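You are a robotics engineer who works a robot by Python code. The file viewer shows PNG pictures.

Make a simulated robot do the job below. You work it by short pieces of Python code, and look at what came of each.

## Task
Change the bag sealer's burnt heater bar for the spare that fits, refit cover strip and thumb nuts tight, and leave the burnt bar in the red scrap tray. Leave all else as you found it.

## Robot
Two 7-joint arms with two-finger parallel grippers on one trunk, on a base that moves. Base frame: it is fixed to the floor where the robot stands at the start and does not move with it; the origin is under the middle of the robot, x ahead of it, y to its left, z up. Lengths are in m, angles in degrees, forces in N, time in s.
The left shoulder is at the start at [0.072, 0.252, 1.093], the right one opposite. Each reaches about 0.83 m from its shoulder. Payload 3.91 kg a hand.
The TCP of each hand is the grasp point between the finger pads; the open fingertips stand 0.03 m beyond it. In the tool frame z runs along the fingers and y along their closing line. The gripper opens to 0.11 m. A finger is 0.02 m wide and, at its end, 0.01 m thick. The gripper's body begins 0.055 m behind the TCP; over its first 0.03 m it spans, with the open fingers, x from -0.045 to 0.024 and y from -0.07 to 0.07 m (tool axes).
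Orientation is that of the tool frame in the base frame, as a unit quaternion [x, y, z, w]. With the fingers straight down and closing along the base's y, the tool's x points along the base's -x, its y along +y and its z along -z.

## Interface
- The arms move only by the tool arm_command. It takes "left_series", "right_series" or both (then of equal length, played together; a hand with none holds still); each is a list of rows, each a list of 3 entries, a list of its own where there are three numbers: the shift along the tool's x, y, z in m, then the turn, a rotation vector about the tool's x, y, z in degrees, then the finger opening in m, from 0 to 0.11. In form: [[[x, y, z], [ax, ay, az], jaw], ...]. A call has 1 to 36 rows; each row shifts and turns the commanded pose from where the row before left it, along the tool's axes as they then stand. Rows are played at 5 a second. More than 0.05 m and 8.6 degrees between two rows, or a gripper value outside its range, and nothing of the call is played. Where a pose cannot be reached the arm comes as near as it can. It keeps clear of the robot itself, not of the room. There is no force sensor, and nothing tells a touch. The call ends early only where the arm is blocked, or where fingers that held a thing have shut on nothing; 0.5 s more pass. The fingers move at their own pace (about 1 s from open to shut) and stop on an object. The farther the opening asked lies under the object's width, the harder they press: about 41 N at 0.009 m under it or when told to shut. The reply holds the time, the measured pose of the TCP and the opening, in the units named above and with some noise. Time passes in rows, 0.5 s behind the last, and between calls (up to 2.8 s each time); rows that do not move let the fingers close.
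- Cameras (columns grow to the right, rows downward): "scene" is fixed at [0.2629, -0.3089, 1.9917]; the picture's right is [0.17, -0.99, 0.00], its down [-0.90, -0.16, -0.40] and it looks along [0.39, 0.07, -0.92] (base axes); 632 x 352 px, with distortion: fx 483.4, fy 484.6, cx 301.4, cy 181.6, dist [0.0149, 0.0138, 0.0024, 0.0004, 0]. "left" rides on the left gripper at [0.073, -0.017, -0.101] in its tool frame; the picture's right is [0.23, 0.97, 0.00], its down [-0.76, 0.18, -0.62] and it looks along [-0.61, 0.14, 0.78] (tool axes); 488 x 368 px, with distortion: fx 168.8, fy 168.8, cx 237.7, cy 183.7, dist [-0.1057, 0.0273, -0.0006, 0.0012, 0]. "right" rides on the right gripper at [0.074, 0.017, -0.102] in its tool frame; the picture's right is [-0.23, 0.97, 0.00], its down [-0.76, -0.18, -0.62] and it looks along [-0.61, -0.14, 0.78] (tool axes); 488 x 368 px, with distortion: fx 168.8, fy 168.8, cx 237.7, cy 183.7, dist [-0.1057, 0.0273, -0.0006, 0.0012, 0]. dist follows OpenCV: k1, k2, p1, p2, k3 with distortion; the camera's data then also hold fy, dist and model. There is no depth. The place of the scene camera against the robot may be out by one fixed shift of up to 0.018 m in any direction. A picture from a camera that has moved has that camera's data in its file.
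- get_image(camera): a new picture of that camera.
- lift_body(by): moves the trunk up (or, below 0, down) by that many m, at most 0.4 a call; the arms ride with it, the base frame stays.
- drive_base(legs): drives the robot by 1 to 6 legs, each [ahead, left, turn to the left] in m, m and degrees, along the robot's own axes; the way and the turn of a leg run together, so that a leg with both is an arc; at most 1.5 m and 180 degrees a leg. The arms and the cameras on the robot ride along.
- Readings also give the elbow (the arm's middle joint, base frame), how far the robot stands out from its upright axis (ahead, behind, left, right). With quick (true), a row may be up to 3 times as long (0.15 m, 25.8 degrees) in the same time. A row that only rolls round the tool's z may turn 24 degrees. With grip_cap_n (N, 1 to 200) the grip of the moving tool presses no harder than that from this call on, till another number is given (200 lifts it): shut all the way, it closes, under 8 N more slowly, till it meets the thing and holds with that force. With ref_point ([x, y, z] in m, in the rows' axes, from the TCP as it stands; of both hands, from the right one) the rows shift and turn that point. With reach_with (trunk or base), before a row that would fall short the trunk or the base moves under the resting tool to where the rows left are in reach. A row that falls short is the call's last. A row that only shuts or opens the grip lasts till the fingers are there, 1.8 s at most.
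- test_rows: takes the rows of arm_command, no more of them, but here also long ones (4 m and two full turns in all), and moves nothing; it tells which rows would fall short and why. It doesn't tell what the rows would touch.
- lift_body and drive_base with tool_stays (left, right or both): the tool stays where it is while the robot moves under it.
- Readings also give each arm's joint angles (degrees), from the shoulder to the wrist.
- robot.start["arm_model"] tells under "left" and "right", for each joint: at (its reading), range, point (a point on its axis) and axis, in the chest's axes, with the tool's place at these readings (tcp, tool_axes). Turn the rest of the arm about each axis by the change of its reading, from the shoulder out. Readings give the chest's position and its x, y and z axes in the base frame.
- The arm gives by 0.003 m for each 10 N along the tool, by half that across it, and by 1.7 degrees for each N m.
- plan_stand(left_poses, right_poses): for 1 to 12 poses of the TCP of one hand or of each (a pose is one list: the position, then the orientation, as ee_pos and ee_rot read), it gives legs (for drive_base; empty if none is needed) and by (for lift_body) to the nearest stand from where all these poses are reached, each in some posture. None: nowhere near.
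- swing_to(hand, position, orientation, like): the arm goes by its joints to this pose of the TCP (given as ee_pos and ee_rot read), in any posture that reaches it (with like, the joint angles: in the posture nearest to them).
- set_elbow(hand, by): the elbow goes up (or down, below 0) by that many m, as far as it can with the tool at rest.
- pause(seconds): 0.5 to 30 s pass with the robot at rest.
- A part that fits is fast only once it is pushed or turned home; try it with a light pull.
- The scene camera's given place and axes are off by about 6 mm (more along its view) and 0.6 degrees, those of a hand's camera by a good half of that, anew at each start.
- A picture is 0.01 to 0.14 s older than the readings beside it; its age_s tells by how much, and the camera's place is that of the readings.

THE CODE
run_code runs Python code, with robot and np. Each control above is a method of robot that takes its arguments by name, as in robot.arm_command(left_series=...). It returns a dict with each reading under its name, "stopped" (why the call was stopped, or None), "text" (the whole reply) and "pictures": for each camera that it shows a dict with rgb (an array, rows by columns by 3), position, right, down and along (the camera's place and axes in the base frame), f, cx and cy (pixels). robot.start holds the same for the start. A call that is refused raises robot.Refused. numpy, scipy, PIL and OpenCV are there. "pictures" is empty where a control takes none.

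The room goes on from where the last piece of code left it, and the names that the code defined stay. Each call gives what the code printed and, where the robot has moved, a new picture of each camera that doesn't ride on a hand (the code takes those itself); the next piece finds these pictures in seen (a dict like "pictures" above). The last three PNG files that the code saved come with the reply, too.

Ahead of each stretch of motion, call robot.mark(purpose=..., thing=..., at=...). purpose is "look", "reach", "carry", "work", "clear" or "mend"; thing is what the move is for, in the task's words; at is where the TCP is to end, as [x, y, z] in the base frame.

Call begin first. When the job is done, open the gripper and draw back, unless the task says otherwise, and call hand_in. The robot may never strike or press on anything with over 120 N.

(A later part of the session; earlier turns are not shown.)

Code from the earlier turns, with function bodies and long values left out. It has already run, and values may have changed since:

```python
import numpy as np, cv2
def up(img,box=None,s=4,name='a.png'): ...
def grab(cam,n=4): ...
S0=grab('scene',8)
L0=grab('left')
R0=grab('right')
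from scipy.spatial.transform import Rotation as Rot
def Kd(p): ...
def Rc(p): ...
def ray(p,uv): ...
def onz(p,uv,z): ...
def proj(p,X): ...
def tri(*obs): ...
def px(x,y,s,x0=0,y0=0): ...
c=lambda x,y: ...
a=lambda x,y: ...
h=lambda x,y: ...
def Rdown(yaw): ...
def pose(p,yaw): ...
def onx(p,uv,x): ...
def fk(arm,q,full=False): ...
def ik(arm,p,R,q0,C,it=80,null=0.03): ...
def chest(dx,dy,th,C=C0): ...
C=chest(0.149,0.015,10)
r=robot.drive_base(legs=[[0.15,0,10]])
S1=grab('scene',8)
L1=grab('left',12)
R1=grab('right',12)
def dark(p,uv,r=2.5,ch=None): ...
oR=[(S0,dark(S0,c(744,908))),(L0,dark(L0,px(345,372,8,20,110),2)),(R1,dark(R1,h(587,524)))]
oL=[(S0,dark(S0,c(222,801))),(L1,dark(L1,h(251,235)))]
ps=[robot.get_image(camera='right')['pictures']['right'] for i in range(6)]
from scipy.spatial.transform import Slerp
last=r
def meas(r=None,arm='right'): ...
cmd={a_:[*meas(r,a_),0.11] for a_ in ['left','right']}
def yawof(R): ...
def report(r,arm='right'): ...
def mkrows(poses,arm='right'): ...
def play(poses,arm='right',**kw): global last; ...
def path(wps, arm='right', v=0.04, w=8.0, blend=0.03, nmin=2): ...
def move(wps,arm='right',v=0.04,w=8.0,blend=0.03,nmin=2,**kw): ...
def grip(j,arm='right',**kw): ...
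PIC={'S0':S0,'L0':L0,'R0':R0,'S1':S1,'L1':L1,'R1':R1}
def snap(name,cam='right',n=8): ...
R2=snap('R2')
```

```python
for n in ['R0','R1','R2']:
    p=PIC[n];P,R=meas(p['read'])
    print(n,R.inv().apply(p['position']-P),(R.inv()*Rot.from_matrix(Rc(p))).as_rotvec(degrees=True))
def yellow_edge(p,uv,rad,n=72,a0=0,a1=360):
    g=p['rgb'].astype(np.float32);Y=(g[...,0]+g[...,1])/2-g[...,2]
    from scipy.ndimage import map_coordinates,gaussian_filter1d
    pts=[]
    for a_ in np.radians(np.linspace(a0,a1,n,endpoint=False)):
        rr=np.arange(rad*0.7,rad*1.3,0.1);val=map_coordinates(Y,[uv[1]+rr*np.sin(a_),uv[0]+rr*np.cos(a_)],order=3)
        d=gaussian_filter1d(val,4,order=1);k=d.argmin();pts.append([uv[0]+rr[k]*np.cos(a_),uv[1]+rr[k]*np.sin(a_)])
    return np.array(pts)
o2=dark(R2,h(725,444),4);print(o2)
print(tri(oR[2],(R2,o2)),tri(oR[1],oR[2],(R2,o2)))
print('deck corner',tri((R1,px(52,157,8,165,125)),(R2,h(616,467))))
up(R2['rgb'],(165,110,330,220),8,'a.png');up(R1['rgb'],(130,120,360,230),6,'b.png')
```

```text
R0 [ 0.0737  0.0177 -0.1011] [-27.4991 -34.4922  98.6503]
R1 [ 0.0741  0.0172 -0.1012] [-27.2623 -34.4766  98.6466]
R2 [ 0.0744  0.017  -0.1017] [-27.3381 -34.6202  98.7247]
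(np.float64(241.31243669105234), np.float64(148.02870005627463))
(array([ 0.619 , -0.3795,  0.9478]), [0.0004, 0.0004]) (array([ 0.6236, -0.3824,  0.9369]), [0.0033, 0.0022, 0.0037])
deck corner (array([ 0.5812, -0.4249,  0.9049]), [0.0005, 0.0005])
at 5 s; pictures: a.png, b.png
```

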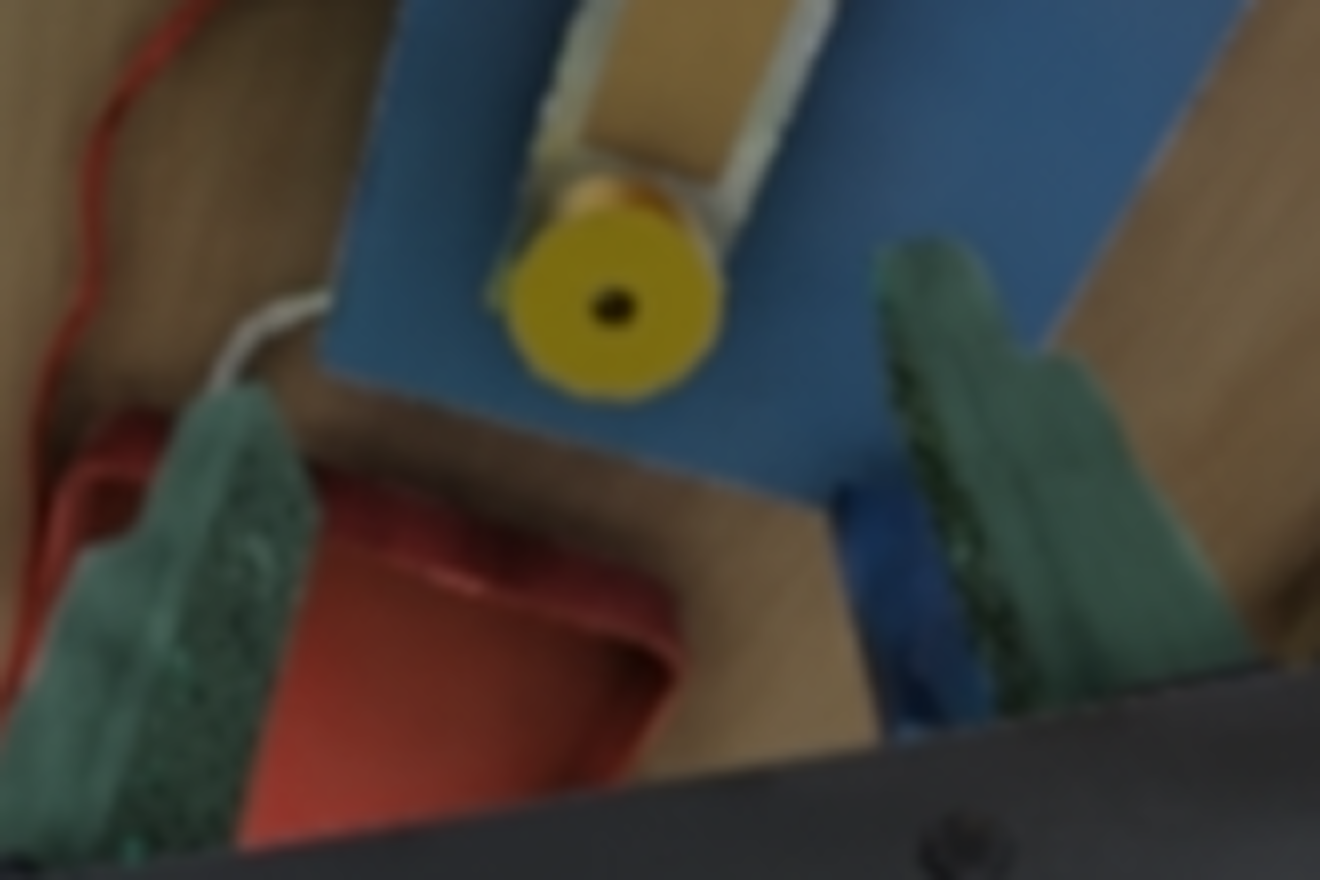

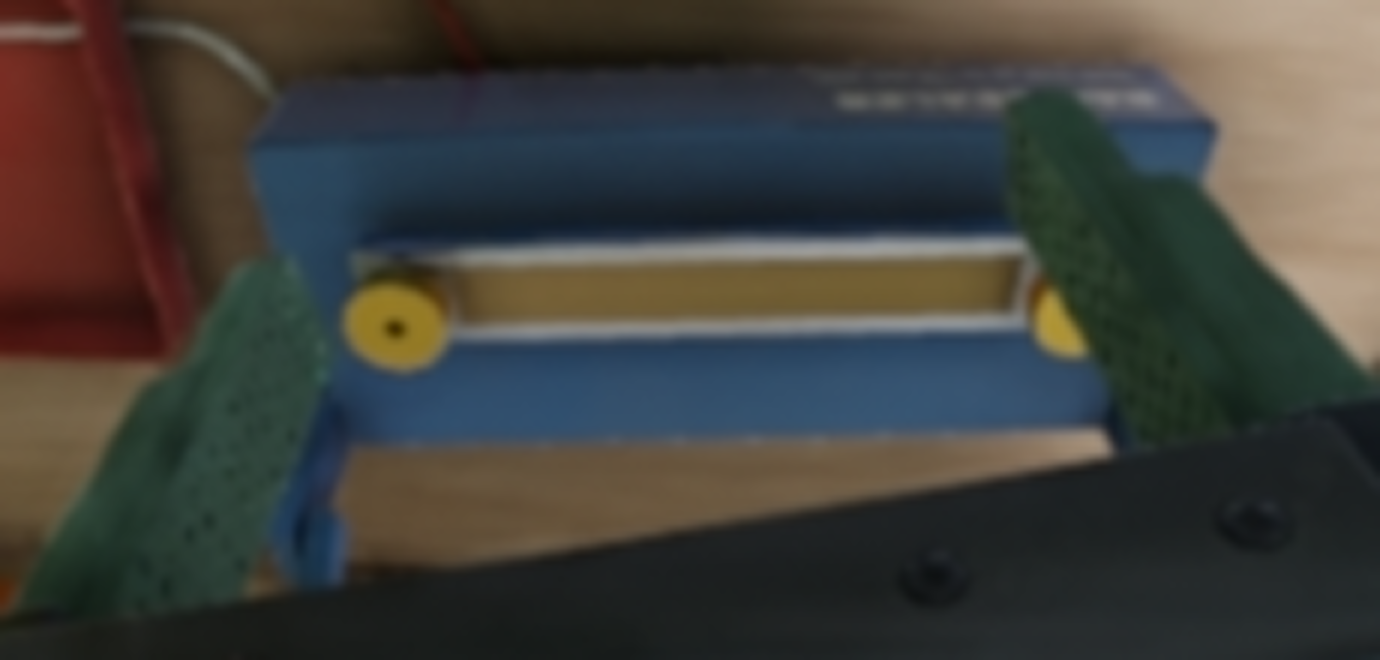

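```python
from scipy.optimize import least_squares
MP={'right':np.array([0.0741,0.0173,-0.1015]),'left':np.array([0.073,-0.017,-0.101])}
MR={'right':Rot.concatenate([meas(PIC[n]['read'])[1].inv()*Rot.from_matrix(Rc(PIC[n])) for n in ['R0','R1','R2']]).mean(),
    'left':Rot.concatenate([meas(PIC[n]['read'],'left')[1].inv()*Rot.from_matrix(Rc(PIC[n])) for n in ['L0','L1']]).mean()}
for n in ['L0','L1']:
    p=PIC[n];P,R=meas(p['read'],'left');print(n,R.inv().apply(p['position']-P))
OBS={}
def ob(n,s,**k):
    for a_,uv in k.items(): OBS.setdefault(n,{})[a_]=(np.array(uv,float),s)
ob('nutR',0.25,S0=oR[0][1],L0=oR[1][1],R1=oR[2][1],R2=o2)
ob('nutL',0.25,S0=oL[0][1],L1=oL[1][1])
ob('blue',0.8,S0=a(377,367),L1=h(730,538),R1=h(1248,576),R0=h(1320,640))
ob('white',0.8,S0=a(362,309),L1=h(736,594),R0=h(1325,673))
ob('red',0.8,S0=a(256,333),L1=h(836,589),R1=h(1382,582))
ob('white2',0.8,S0=a(1262,593),R1=h(261,554))
ob('red2',0.8,S0=a(1322,610),R1=h(206,552))
ob('l3',0.6,S0=a(1243,440),R1=h(327,708))
ob('l2',0.6,S0=a(1340,463),R1=h(236,703))
ob('FR',0.6,S0=c(842,1062),L0=px(250,157,8,20,110),R1=px(52,157,8,165,125),R2=px(320,367,8,165,110))
ob('FL',0.6,S0=c(85,908),L1=px(1040,297,12,40,40),R1=px(1340,122,8,165,125))
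ob('FLb',0.7,S0=c(98,947),L1=px(1195,285,12,40,40),R1=px(1262,45,8,165,125))
ob('FRb',0.7,S0=c(826,1094),L0=px(375,103,8,20,110),R1=px(100,72,8,165,125))
ob('tealb',0.8,S0=a(518,457),L1=h(578,413),R1=h(1110,524),R0=h(1182,624))
ob('teal1',0.8,S0=a(499,402),L1=h(540,490),R1=h(1213,630),R0=h(1270,723))
ob('teal2',0.8,S0=a(431,372),L1=h(627,546),R1=h(1292,648),R0=h(1355,733))
ob('armL',0.7,S0=c(175,440),L1=h(227,472))
ob('armR',0.7,S0=c(920,583),L0=h(87,627))
ob('cab',0.7,R0=h(943,295),L0=h(733,290),R1=h(898,231),L1=h(703,215))
ob('box',0.8,S0=a(1094,291),R2=h(1336,645),L0=h(167,692),L1=h(24,541))
CAL={'right':np.zeros(6),'left':np.zeros(6),'scene':np.zeros(6)}
kind=lambda n:{'R':'right','L':'left','S':'scene'}[n[0]]
def corr(p,d):
    R=Rc(p);q=dict(p);q['position']=p['position']+R@d[:3];R2_=R@cv2.Rodrigues(np.radians(d[3:6]))[0]
    q['right'],q['down'],q['along']=R2_.T;return q
def cam(n): return corr(PIC[n],CAL[kind(n)])
def toolcam(arm,d=None):
    p=dict(R0);p['position']=MP[arm];p['right'],p['down'],p['along']=MR[arm].as_matrix().T
    return corr(p,CAL[arm] if d is None else d)
FING=[('right',0.1098,1,px(1012,100,6,130,120)),('right',0.1098,-1,px(283,258,6,130,120)),('right',0.0691,1,px(878,245,8,165,110)),('right',0.0691,-1,px(262,383,8,165,110)),
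      ('left',0.11,-1,h(533,407)),('left',0.11,1,h(892,487))]
def bundle(verbose=True,extra=None):
    names=list(OBS);X0=[tri(*[(cam(k),v[0]) for k,v in OBS[n].items()])[0] for n in names]
    def res(x,det=False):
        D={'right':x[:6],'left':x[6:12],'scene':x[12:18]};f=x[18:21];X=dict(zip(names,x[21:].reshape(-1,3)));o=[];lab=[]
        for k in sorted({k for n in names for k in OBS[n]}):
            ns=[n for n in names if k in OBS[n]];uv=proj(corr(PIC[k],D[kind(k)]),np.array([X[n] for n in ns]))
            for n,u in zip(ns,uv): o.append((u-OBS[n][k][0])/OBS[n][k][1]);lab.append((n,k))
        for arm,g,s,uv in FING: o.append((proj(toolcam(arm,D[arm]),[f[0],s*(g/2+f[1]),f[2]])[0]-uv)/0.8);lab.append((arm,g,s))
        o+=[D['right']/np.r_[.003,.003,.005,[.35]*3],D['left']/np.r_[.003,.003,.005,[.35]*3],D['scene']/np.r_[[.012]*3,[.6]*3],(f-[.008,.0005,.0295])/[.002,.001,.001]]
        o.append([(X['nutR'][2]-X['nutL'][2])/.0005,(X['FR'][2]-X['FL'][2])/.0005,(X['FRb'][2]-X['FLb'][2])/.0005])
        if extra:o.append(extra(X,D))
        return (o,lab,X,D) if det else np.concatenate(o)
    s=least_squares(res,np.r_[CAL['right'],CAL['left'],CAL['scene'],.008,.0005,.0295,np.ravel(X0)],loss='soft_l1',f_scale=2,x_scale='jac')
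    o,lab,X,D=res(s.x,True);CAL.update(D);sd=np.sqrt(np.diag(np.linalg.inv(s.jac.T@s.jac)))
    if verbose:
        print('cost',s.cost,CAL,s.x[18:21],'sd',sd[:6])
        print([(l,e.round(1)) for l,e in zip(lab,o) if abs(e).max()>2])
        for i,n in enumerate(names):print(n,X[n],sd[21+3*i:24+3*i])
    return X
X=bundle()
```

```text
L0 [ 0.0751 -0.0172 -0.0997]
L1 [ 0.0736 -0.0184 -0.099 ]
cost 294.7019642779121 {'right': array([ 0.0013,  0.0005, -0.0029,  0.1759, -0.21  ,  0.2391]), 'left': array([ 0.0009,  0.0011, -0.008 ,  0.1562, -0.1263, -0.3248]), 'scene': array([-0.0073,  0.0009,  0.0083,  0.3401, -0.0429, -0.3256])} [0.0101 0.0006 0.0298] sd [0.0007 0.0012 0.0017 0.2058 0.1644 0.1245]
[(('box', 'L0'), array([51. ,  9.8])), (('box', 'S0'), array([-68.8, -12.4]))]
nutR [ 0.6206 -0.3808  0.9437] [0.0005 0.0006 0.0022]
nutL [ 0.6275 -0.1796  0.9435] [0.0007 0.0008 0.0022]
blue [0.784  0.1972 0.8467] [0.0031 0.0028 0.0045]
white [0.8491 0.2331 0.85  ] [0.0041 0.0033 0.0053]
red [0.8008 0.3368 0.846 ] [0.0033 0.0041 0.0048]
white2 [ 0.6996 -0.7275  0.8477] [0.0031 0.0044 0.0056]
red2 [ 0.6942 -0.7849  0.8462] [0.003  0.0048 0.0055]
l3 [ 0.8194 -0.6779  0.9288] [0.0032 0.0033 0.0043]
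l2 [ 0.81   -0.7673  0.931 ] [0.0032 0.004  0.0043]
FR [ 0.5811 -0.4285  0.8984] [0.0008 0.001  0.0025]
FL [ 0.5901 -0.1323  0.8982] [0.001  0.001  0.0025]
FLb [ 0.59   -0.1318  0.8494] [0.0012 0.0011 0.0029]
FRb [ 0.5813 -0.4308  0.8494] [0.0014 0.0015 0.0029]
tealb [0.7081 0.0205 0.8523] [0.0022 0.0017 0.0038]
teal1 [0.7144 0.0213 0.9668] [0.002  0.0014 0.0031]
teal2 [0.7348 0.0904 0.9702] [0.0022 0.0017 0.0032]
armL [ 0.7312 -0.1455  1.0296] [0.0019 0.0015 0.0029]
armR [ 0.7198 -0.4214  1.0348] [0.0019 0.0018 0.0029]
cab [0.5772 0.0698 0.0091] [0.0047 0.0051 0.018 ]
box [ 0.9422 -0.3843  0.9625] [0.0041 0.0023 0.0029]
at 5 s; pictures: none, as the robot has not moved
```

```python
del OBS['box'];X=bundle()
move([([0.6205,-0.381,0.992],-100,0.05)])
R3=snap('R3');up(R3['rgb'],None,3,'a.png')
u=proj(cam('R3'),X['nutR'])[0];o3=dark(R3,u,4.5);print(u,o3)
print('cam-derived tcp',R3['position']-(Rot.from_matrix(Rc(R3))*MR['right'].inv()).apply(MP['right']),R2['position']-(Rot.from_matrix(Rc(R2))*MR['right'].inv()).apply(MP['right']))
up(R3['rgb'],(165,110,330,220),8,'b.png')
```

```text
cost 19.54840977504705 {'right': array([ 0.0006,  0.0006, -0.0041,  0.2807, -0.0215,  0.3774]), 'left': array([ 0.0004,  0.0008, -0.0079,  0.1436, -0.0259, -0.1927]), 'scene': array([-0.0021, -0.0035,  0.0088,  0.0791, -0.3042, -0.2076])} [0.0105 0.0008 0.0299] sd [0.0008 0.0012 0.0018 0.2094 0.1682 0.1297]
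[(('cab', 'L1'), array([ 2.1, -1.2]))]
nutR [ 0.6206 -0.3811  0.9421] [0.0005 0.0006 0.0023]
nutL [ 0.6273 -0.1797  0.942 ] [0.0007 0.0008 0.0023]
blue [0.7813 0.1961 0.8507] [0.0031 0.0028 0.0045]
white [0.8456 0.2316 0.8545] [0.0041 0.0033 0.0053]
red [0.798  0.3349 0.8505] [0.0033 0.004  0.0048]
white2 [ 0.6981 -0.7265  0.8467] [0.0031 0.0044 0.0056]
red2 [ 0.6926 -0.7839  0.845 ] [0.003  0.0048 0.0055]
l3 [ 0.8177 -0.6771  0.928 ] [0.0032 0.0032 0.0043]
l2 [ 0.8083 -0.7664  0.9297] [0.0032 0.0039 0.0043]
FR [ 0.5806 -0.4282  0.8976] [0.0008 0.001  0.0025]
FL [ 0.5896 -0.1315  0.8975] [0.001  0.001  0.0024]
FLb [ 0.5893 -0.1308  0.8489] [0.0012 0.0011 0.0029]
FRb [ 0.5804 -0.4302  0.849 ] [0.0013 0.0015 0.0029]
tealb [0.7064 0.0208 0.8547] [0.0022 0.0016 0.0039]
teal1 [0.7128 0.0213 0.9689] [0.0019 0.0014 0.0031]
teal2 [0.7329 0.0899 0.9729] [0.0022 0.0016 0.0033]
armL [ 0.7314 -0.1459  1.0282] [0.0019 0.0015 0.0029]
armR [ 0.7198 -0.4219  1.033 ] [0.0019 0.0018 0.0029]
cab [0.5748 0.0728 0.0155] [0.0047 0.0052 0.0181]
t 6.4 stopped None pos [ 0.6187 -0.3825  0.9926] yaw -100.23 err mm [-1.8 -1.5  0.6] rot err [-0.06  0.25 -0.23] gap 0.05 q [27.1, 129.8, -10.2, 113.9, 124.3, -64.5, 123.5] chest [0.2031, 0.0215, 1.1037]
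[238.1772 148.2148] (np.float64(237.74850196884097), np.float64(149.08560178051704))
cam-derived tcp [ 0.6191 -0.3815  0.9927] [ 0.6138 -0.3751  1.0103]
at 6 s; pictures: scene, a.png, b.png
```

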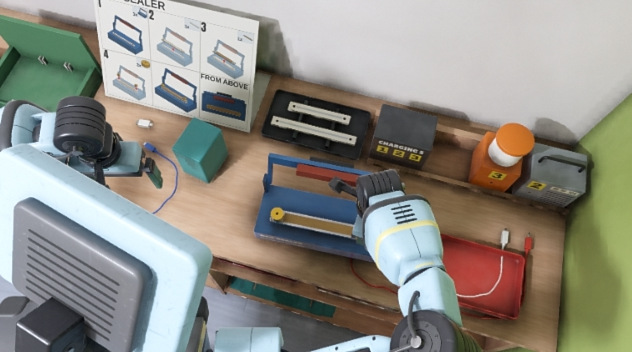

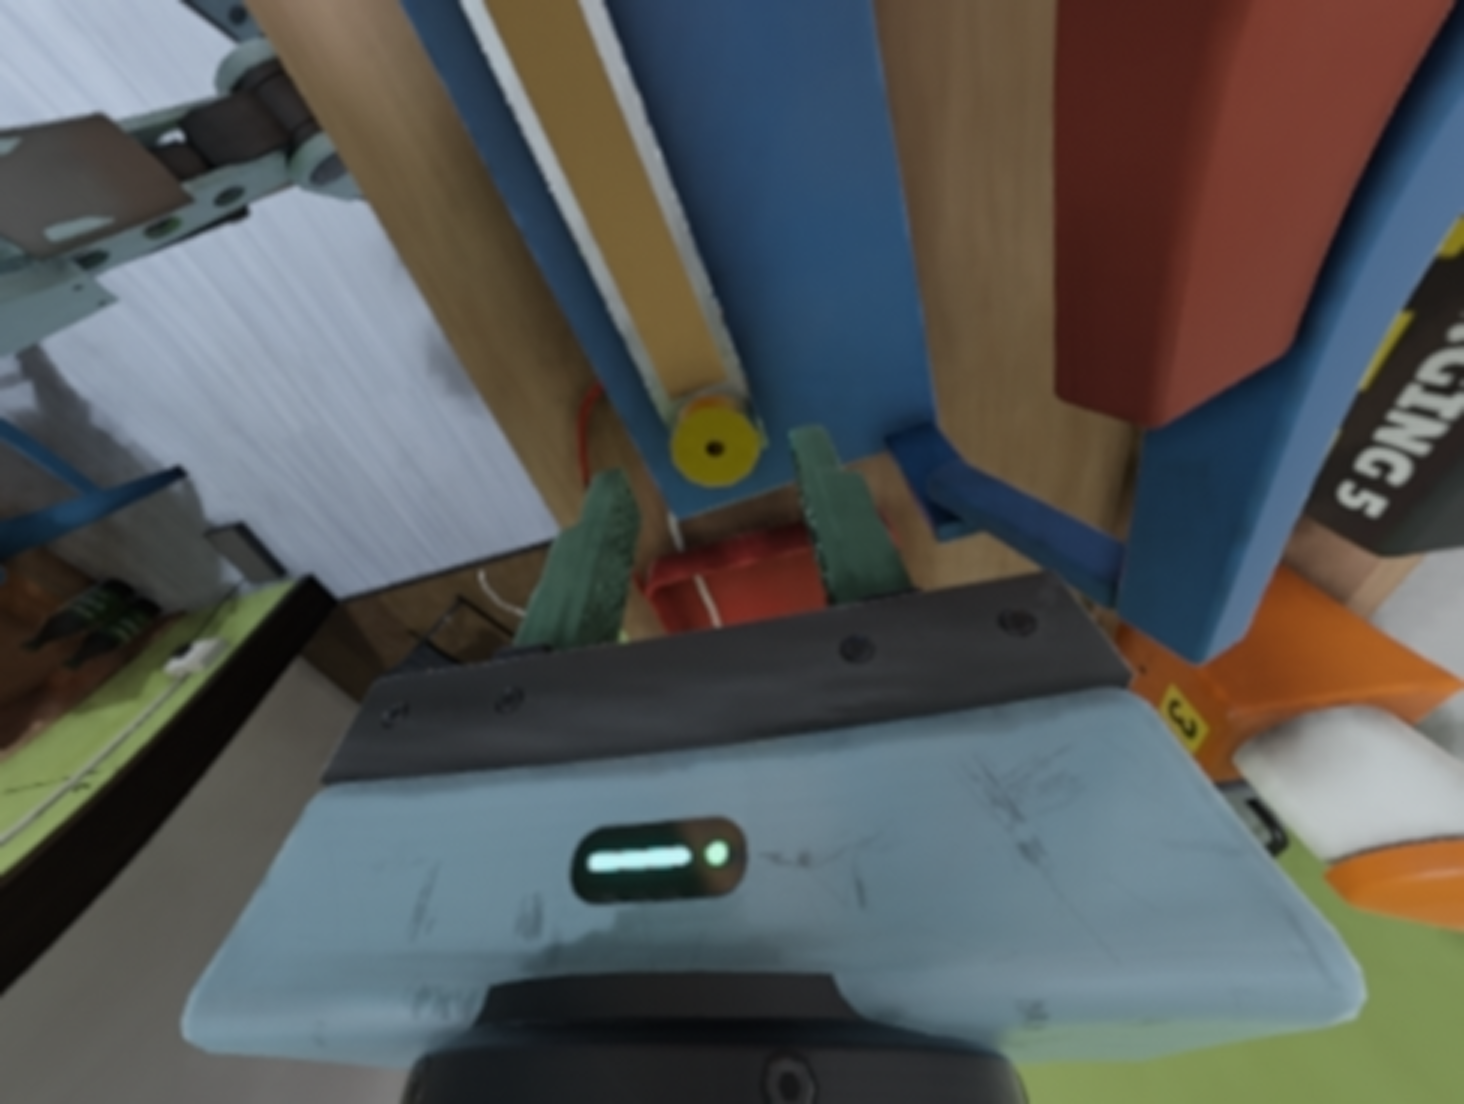

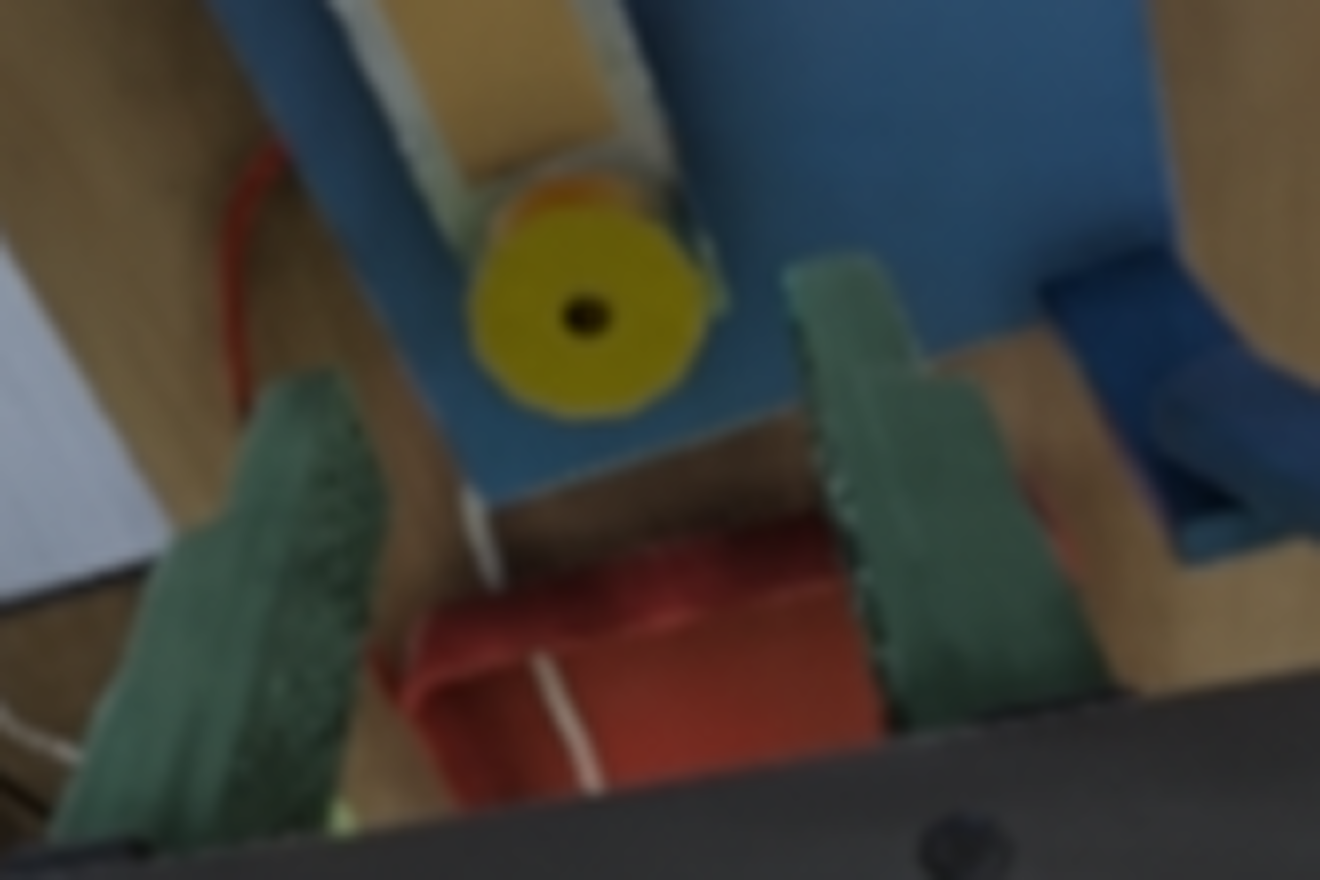

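```python
def tcp_of(p,arm='right'):
    R=Rot.from_matrix(Rc(p))*MR[arm].inv(); return p['position']-R.apply(MP[arm]),R
L3=snap('L3','left');print(L1['position'],L3['position'],L1['along'],L3['along'],dark(L3,oL[1][1]),oL[1][1])
b8=lambda x,y:px(x,y,8,165,110)
ob('nutR',0.25,R3=o3);ob('FR',0.6,R3=b8(482,506));ob('l3',0.6,R3=h(1181,719));ob('armR',1.5,R3=h(1202,665))
ob('tape1',0.6,R2=b8(580,137),R3=b8(472,187),R1=px(338,321,8,165,125));ob('tape2',0.6,R2=b8(718,185),R3=b8(622,130),R1=px(345,398,8,165,125))
FING+=[('right',0.05,1,b8(782,268)),('right',0.05,-1,b8(338,368))]
X=bundle()
for n,o,rad in [('R2',o2,13),('R3',o3,14)]:
    e=yellow_edge(PIC[n],o,rad,36);P=np.array([onz(cam(n),u,X['nutR'][2]) for u in e]);print((np.linalg.norm(P-X['nutR'],axis=1)*1000).round(1))
z=X['tape1'][2]
print([onz(cam('R3'),h(*u),z) for u in [(460,0),(482,0),(580,0),(604,0)]])
print('pad',onz(cam('R3'),h(1057,398),1.02),onz(cam('R3'),h(1153,428),1.035))
```

```text
[0.5062 0.0621 1.2568] [0.5056 0.0614 1.2582] [ 0.5724  0.2443 -0.7827] [ 0.5713  0.2456 -0.7831] (np.float64(83.6981300675521), np.float64(78.25902291850659)) (np.float64(83.38315260817066), np.float64(78.0680092236546))
cost 34.43997879323547 {'right': array([ 0.0005, -0.0006, -0.0042,  0.1415, -0.0898,  0.3116]), 'left': array([ 0.0008, -0.0003, -0.0081,  0.0473, -0.094 , -0.1764]), 'scene': array([-0.005 ,  0.001 ,  0.0093,  0.2745, -0.1662, -0.2492])} [0.0116 0.0005 0.0297] sd [0.0005 0.0011 0.0016 0.1798 0.1273 0.1108]
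[(('armR', 'S0'), array([-0.1,  3. ]))]
nutR [ 0.6199 -0.3808  0.9421] [0.0003 0.0004 0.0019]
nutL [ 0.6265 -0.1796  0.942 ] [0.0006 0.0007 0.002 ]
blue [0.7814 0.196  0.8497] [0.0029 0.0028 0.0041]
white [0.8457 0.2315 0.8536] [0.0038 0.0033 0.0047]
red [0.7982 0.3348 0.8494] [0.0031 0.004  0.0043]
white2 [ 0.6974 -0.7261  0.8482] [0.0029 0.0041 0.0052]
red2 [ 0.6919 -0.7834  0.8465] [0.0028 0.0045 0.005 ]
l3 [ 0.8173 -0.6766  0.9301] [0.0019 0.0026 0.0028]
l2 [ 0.8073 -0.7659  0.9312] [0.0029 0.0036 0.0038]
FR [ 0.5796 -0.4281  0.8978] [0.0006 0.0008 0.0022]
FL [ 0.589  -0.1317  0.8976] [0.0009 0.001  0.0022]
FLb [ 0.589  -0.1311  0.8484] [0.0012 0.0011 0.0027]
FRb [ 0.5801 -0.4307  0.8485] [0.0013 0.0014 0.0027]
tealb [0.7063 0.0206 0.8539] [0.0021 0.0016 0.0036]
teal1 [0.7123 0.0211 0.9684] [0.0018 0.0013 0.0028]
teal2 [0.7325 0.0898 0.9722] [0.002  0.0016 0.0029]
armL [ 0.7302 -0.1458  1.0285] [0.0018 0.0015 0.0027]
armR [ 0.7144 -0.4211  1.0348] [0.0016 0.0017 0.0024]
cab [0.5769 0.0723 0.01  ] [0.0044 0.005  0.0175]
tape1 [ 0.6105 -0.3636  0.9276] [0.0006 0.0008 0.0025]
tape2 [ 0.6315 -0.3648  0.9273] [0.0006 0.0008 0.0026]
[14.9 14.7 14.6 14.3 14.4 14.3 14.1 14.1 14.1 14.  13.8 13.9 14.  14.  14.3 14.2 14.4 14.6 14.4 15.  15.2 14.7 14.9 15.2 15.2 14.9 19.1 19.2 18.2 18.  16.6
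 15.9 15.  14.7 15.  15.1]
[14.7 14.8 14.8 14.7 14.8 14.6 14.9 14.6 14.7 14.5 14.7 14.5 14.5 14.8 14.5 14.4 14.7 14.5 14.5 14.5 14.1 14.2 14.4 15.9 17.4 17.8 18.1 18.2 18.  14.4 14.7
 14.8 14.6 14.2 14.8 15.1]
[array([ 0.6091, -0.2512,  0.9276]), array([ 0.614 , -0.2534,  0.9276]), array([ 0.6356, -0.2633,  0.9276]), array([ 0.6409, -0.2657,  0.9276])]
pad [ 0.6908 -0.3581  1.02  ] [ 0.6963 -0.3585  1.035 ]
at 6 s; pictures: none, as the robot has not moved
```

```python
P,R=tcp_of(R3);print(P,(R*cmd['right'][1].inv()).as_rotvec(degrees=True),(tcp_of(R2)[1]*Rdown(-60).inv()).as_rotvec(degrees=True),(tcp_of(R1)[1]*Rdown(10).inv()).as_rotvec(degrees=True),tcp_of(R1)[0])
cmd['right'][0]=cmd['right'][0]+np.array([-0.0012,-0.0003,0.0005])
def st(name,zoom=True):
    p=snap(name);P,R=tcp_of(p)
    print(name,'tcp',P,'err mm',((P-cmd['right'][0])*1000).round(2),'rot',(R*cmd['right'][1].inv()).as_rotvec(degrees=True).round(2))
    return p
NR=np.array([0.62,-0.3808,0.9605])
move([(NR,-100,0.044)],v=0.015)
R4=st('R4');o4=dark(R4,proj(cam('R4'),X['nutR'])[0],5);print(onz(cam('R4'),o4,0.942))
up(R4['rgb'],(165,110,330,220),8,'a.png')
```

```text
[ 0.6191 -0.3815  0.9927] [-0.0572  0.0542 -0.2571] [-0.208  -0.0118 -0.0802] [-0.0401 -0.0226 -0.0992] [ 0.5361 -0.3033  1.0757]
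t 7.7 stopped None pos [ 0.6205 -0.3805  0.9629] yaw -100.23 err mm [0.5 0.3 2.4] rot err [ 0.01  0.16 -0.23] gap 0.0438 q [23.4, 129.3, -11.2, 115.1, 122.1, -59.6, 124.7] chest [0.2032, 0.0215, 1.1033]
R4 tcp [ 0.6196 -0.3814  0.9613] err mm [-0.38 -0.57  0.83] rot [ 0.    0.25 -0.18]
[ 0.6196 -0.3814  0.942 ]
at 8 s; pictures: scene, a.png
```

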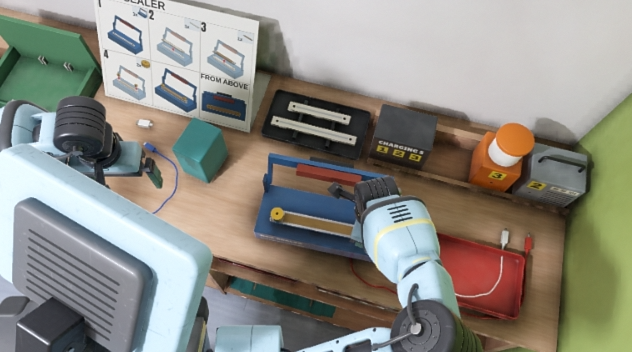

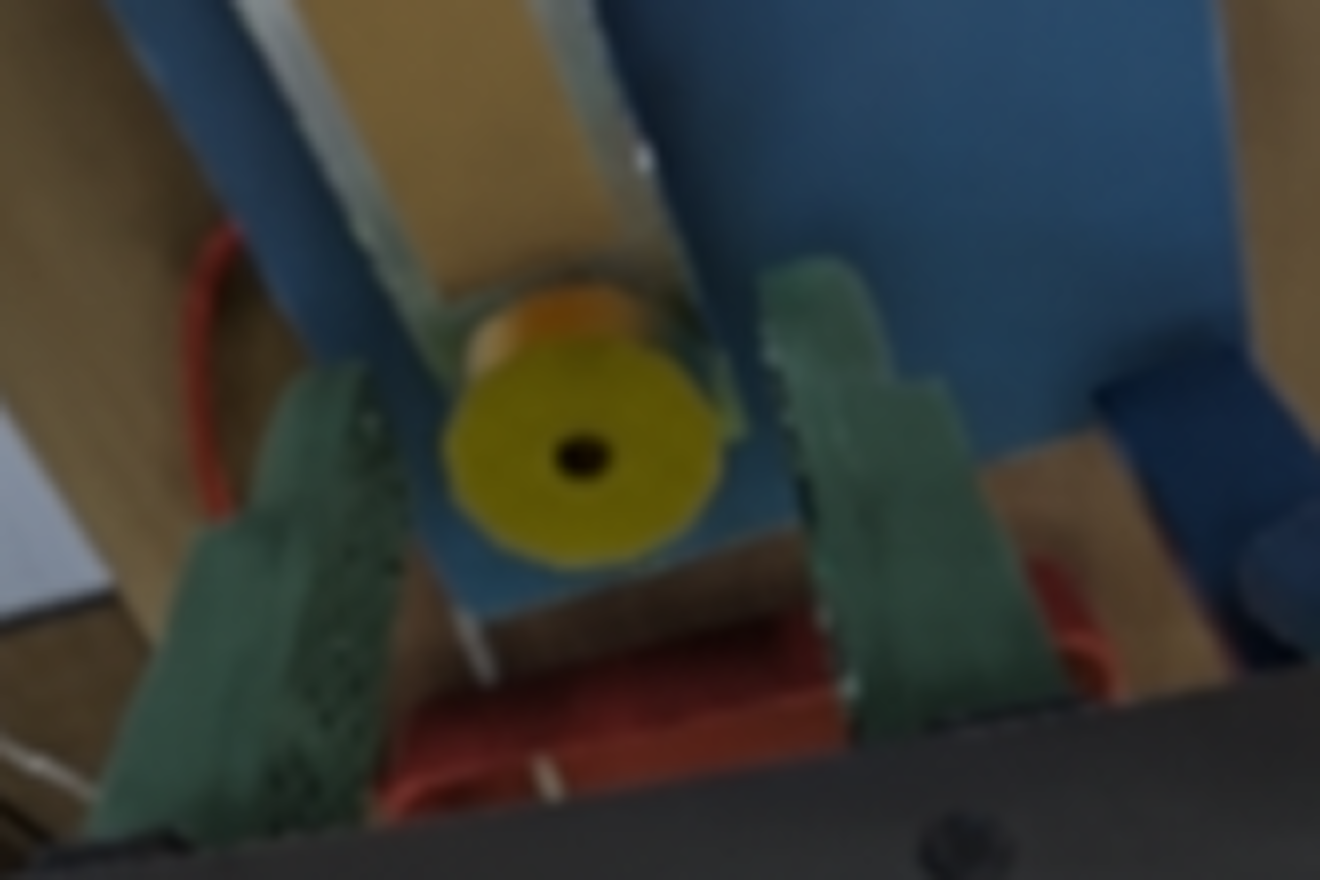

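```python
def roll(deg,step=22,**kw):
    p,R,j=cmd['right'];n=1
    while True:
        sp=np.minimum(1,np.minimum(np.arange(n)+1,n-np.arange(n))/2.0)
        if sp.sum()*step>=abs(deg):break
        n+=1
    an=np.cumsum(sp)/sp.sum()*deg
    return play([(p,R*Rot.from_euler('z',-x,degrees=True),j) for x in an],**kw)
robot.mark(purpose='work',thing='right thumb nut',at=NR.tolist())
grip(0.018)
R5=st('R5');up(R5['rgb'],(165,110,330,220),8,'a.png')
roll(100)
R6=st('R6');up(R6['rgb'],(165,110,330,220),8,'b.png');up(R6['rgb'],None,3,'c.png')
print(o4,dark(R5,o4,5),dark(R6,o4,5))
```

```text
t 8.8 stopped None pos [ 0.6209 -0.3807  0.9628] yaw -100.23 err mm [0.9 0.1 2.3] rot err [ 0.01  0.16 -0.23] gap 0.0285 q [23.4, 129.3, -11.2, 115.1, 122.0, -59.6, 124.7] chest [0.2034, 0.0213, 1.1033]
R5 tcp [ 0.62   -0.3816  0.9612] err mm [ 0.03 -0.77  0.7 ] rot [-0.01  0.18 -0.2 ]
t 10.4 stopped None pos [ 0.621  -0.3804  0.9631] yaw -0.34 err mm [1.  0.4 2.6] rot err [-0.23 -0.23 -0.34] gap 0.0285 q [27.5, 113.2, -3.0, 115.3, 108.8, -75.1, 33.1] chest [0.2033, 0.0215, 1.1032]
R6 tcp [ 0.6217 -0.3811  0.9608] err mm [ 1.69 -0.3   0.3 ] rot [-0.07 -0.21 -0.29]
(np.float64(237.34269309422683), np.float64(166.66993865030676)) (np.float64(236.8022579541567), np.float64(166.81669517618886)) (np.float64(236.782905982906), np.float64(166.8032873109796))
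at 10 s; pictures: scene, a.png, b.png, c.png
```

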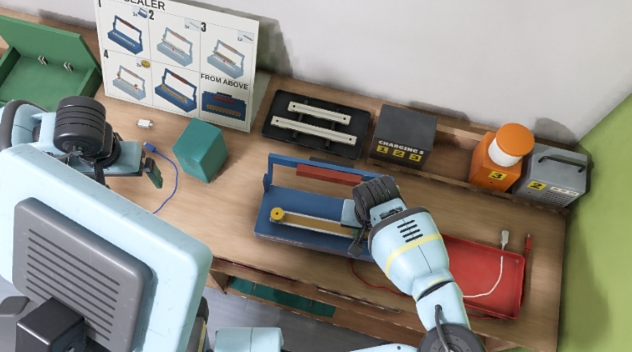

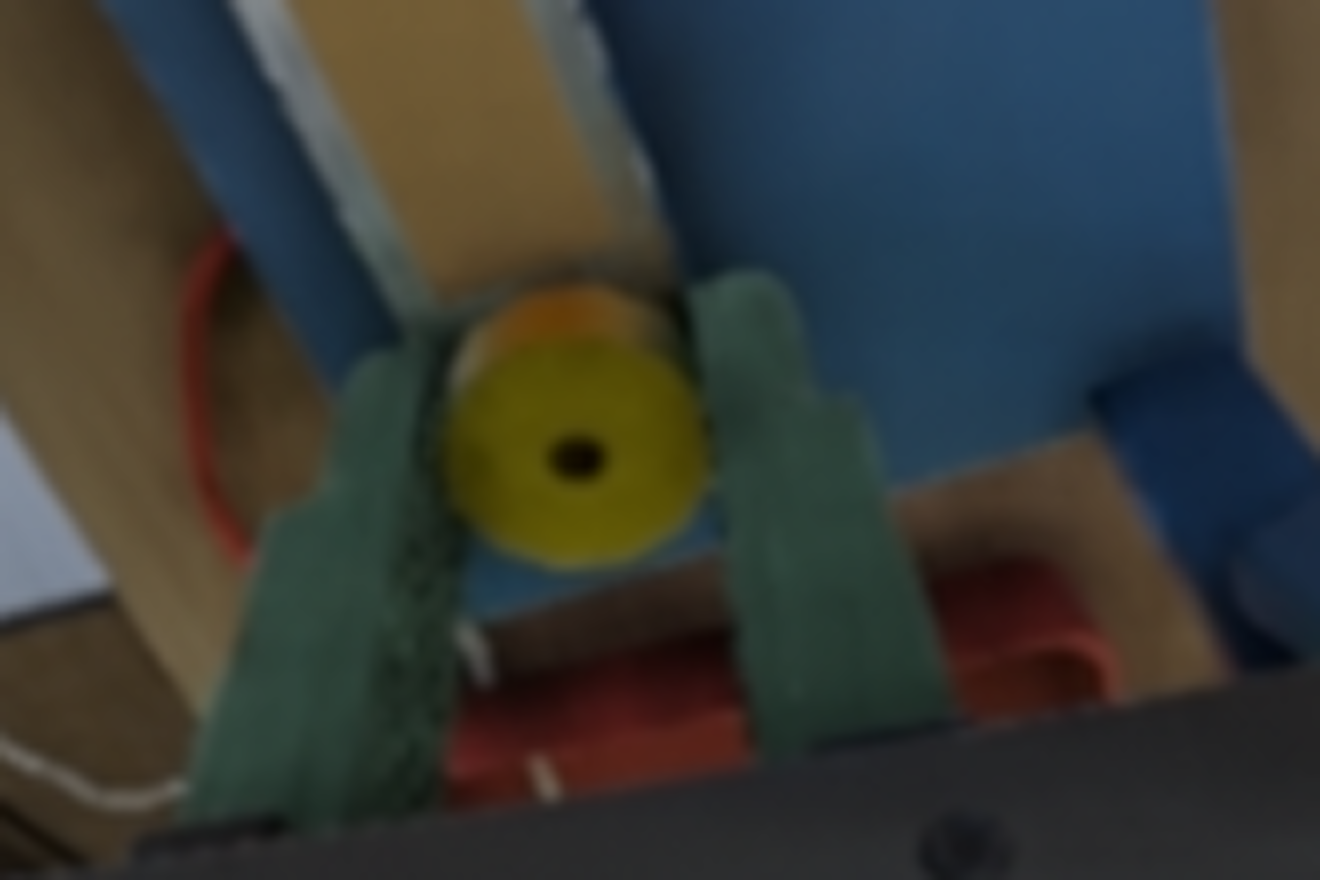

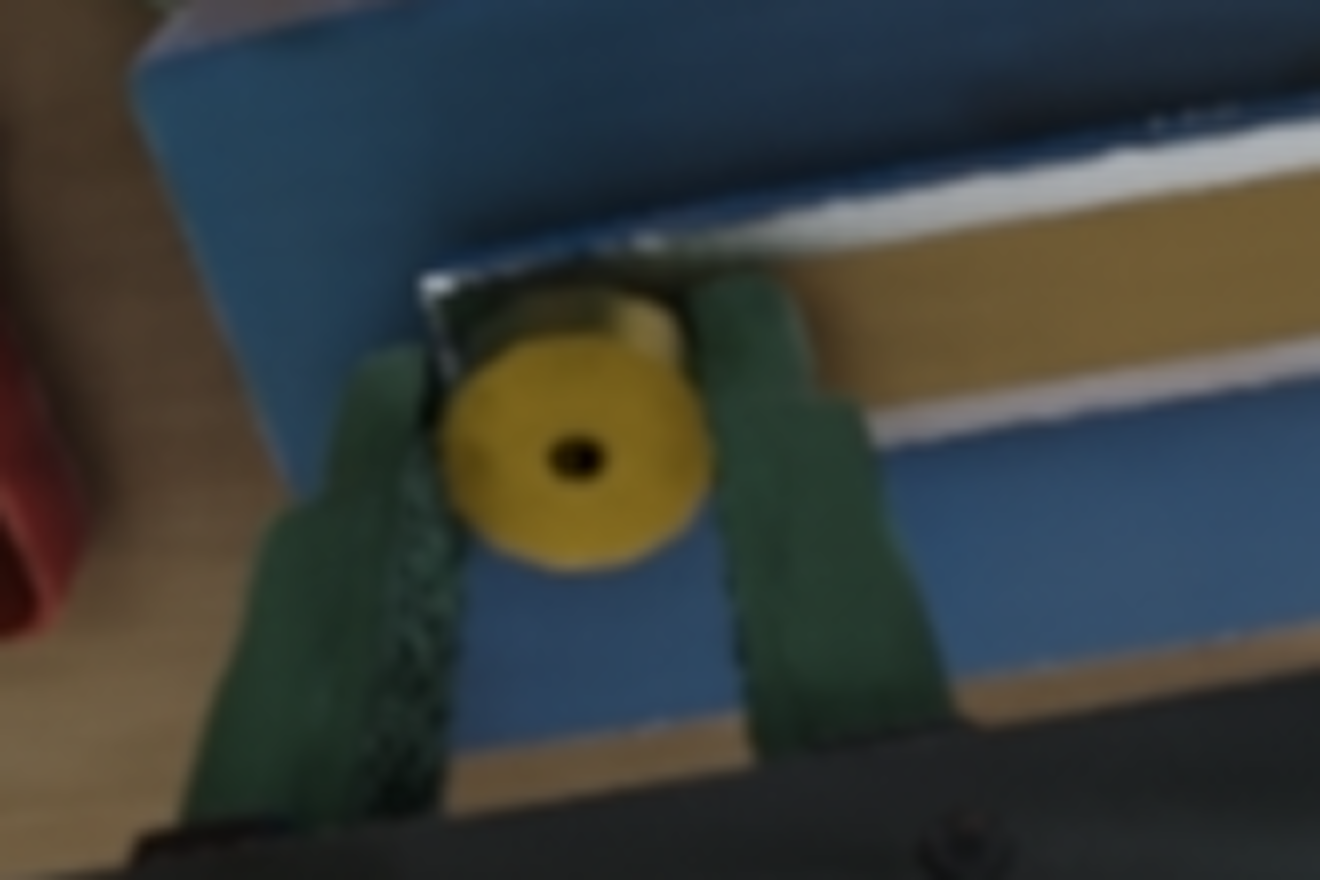

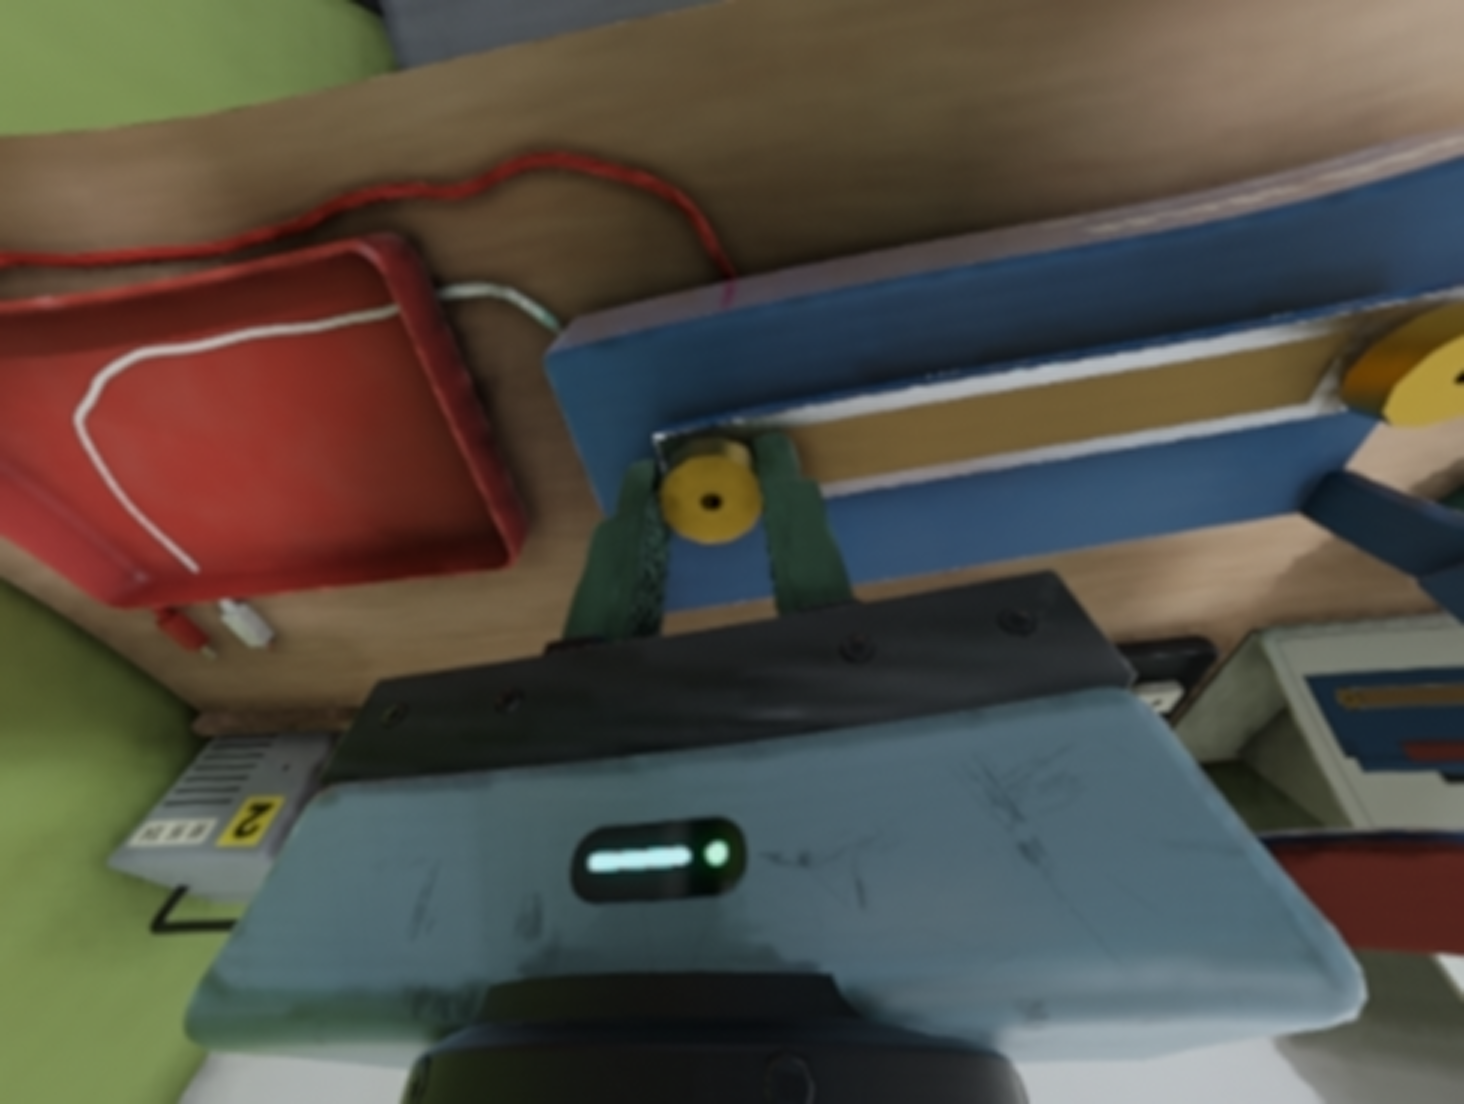

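```python
S2=snap('S2','scene');L2=snap('L2','left');print(dark(S2,oL[0][1]),oL[0][1],dark(L2,oL[1][1]),L2['position'],last['left_ee_pos'])
roll(138)
R7=st('R7');up(R7['rgb'],None,3,'a.png')
move([(NR+[0,0,0.003],None,None)],nmin=1)
R8=st('R8');up(R8['rgb'],None,3,'b.png')
S2=snap('S2','scene');L2=snap('L2','left');print(dark(S2,oL[0][1]),dark(L2,oL[1][1]),L2['position'],last['left_ee_pos'])
print(dark(R7,o4,5),dark(R8,o4,5))
```

```text
(np.float64(276.55745811955245), np.float64(213.08326636582805)) (np.float64(276.5594258491617), np.float64(213.08247231330816)) (np.float64(83.67692768245075), np.float64(78.03267608568424)) [0.5057 0.0615 1.2582] [0.5741, 0.0921, 1.1578]
t 12.3 stopped None pos [ 0.6207 -0.3803  0.9634] yaw 138.06 err mm [0.7 0.5 2.9] rot err [-0.04 -0.11  0.06] gap 0.0285 q [26.6, 101.0, 6.5, 115.4, 101.1, -87.6, -101.9] chest [0.2034, 0.0217, 1.1036]
R7 tcp [ 0.6208 -0.38    0.9613] err mm [0.76 0.79 0.79] rot [ 0.08 -0.13 -0.02]
t 12.6 stopped None pos [ 0.6207 -0.3803  0.9634] yaw 138.16 err mm [ 0.7  0.5 -0.1] rot err [-0.04 -0.11  0.16] gap 0.0285 q [26.7, 101.0, 6.5, 115.4, 101.1, -87.7, -101.9] chest [0.2037, 0.0215, 1.1035]
R8 tcp [ 0.6207 -0.38    0.9613] err mm [ 0.71  0.75 -2.22] rot [ 0.07 -0.13  0.02]
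(np.float64(276.56065367693276), np.float64(213.08610936517914)) (np.float64(83.49226581134513), np.float64(77.79185818457795)) [0.5059 0.0623 1.2584] [0.5743, 0.0917, 1.1564]
(np.float64(236.74331574671697), np.float64(166.7830329325013)) (np.float64(236.7587289465869), np.float64(166.79160833227272))
at 13 s; pictures: scene, a.png, b.png
```

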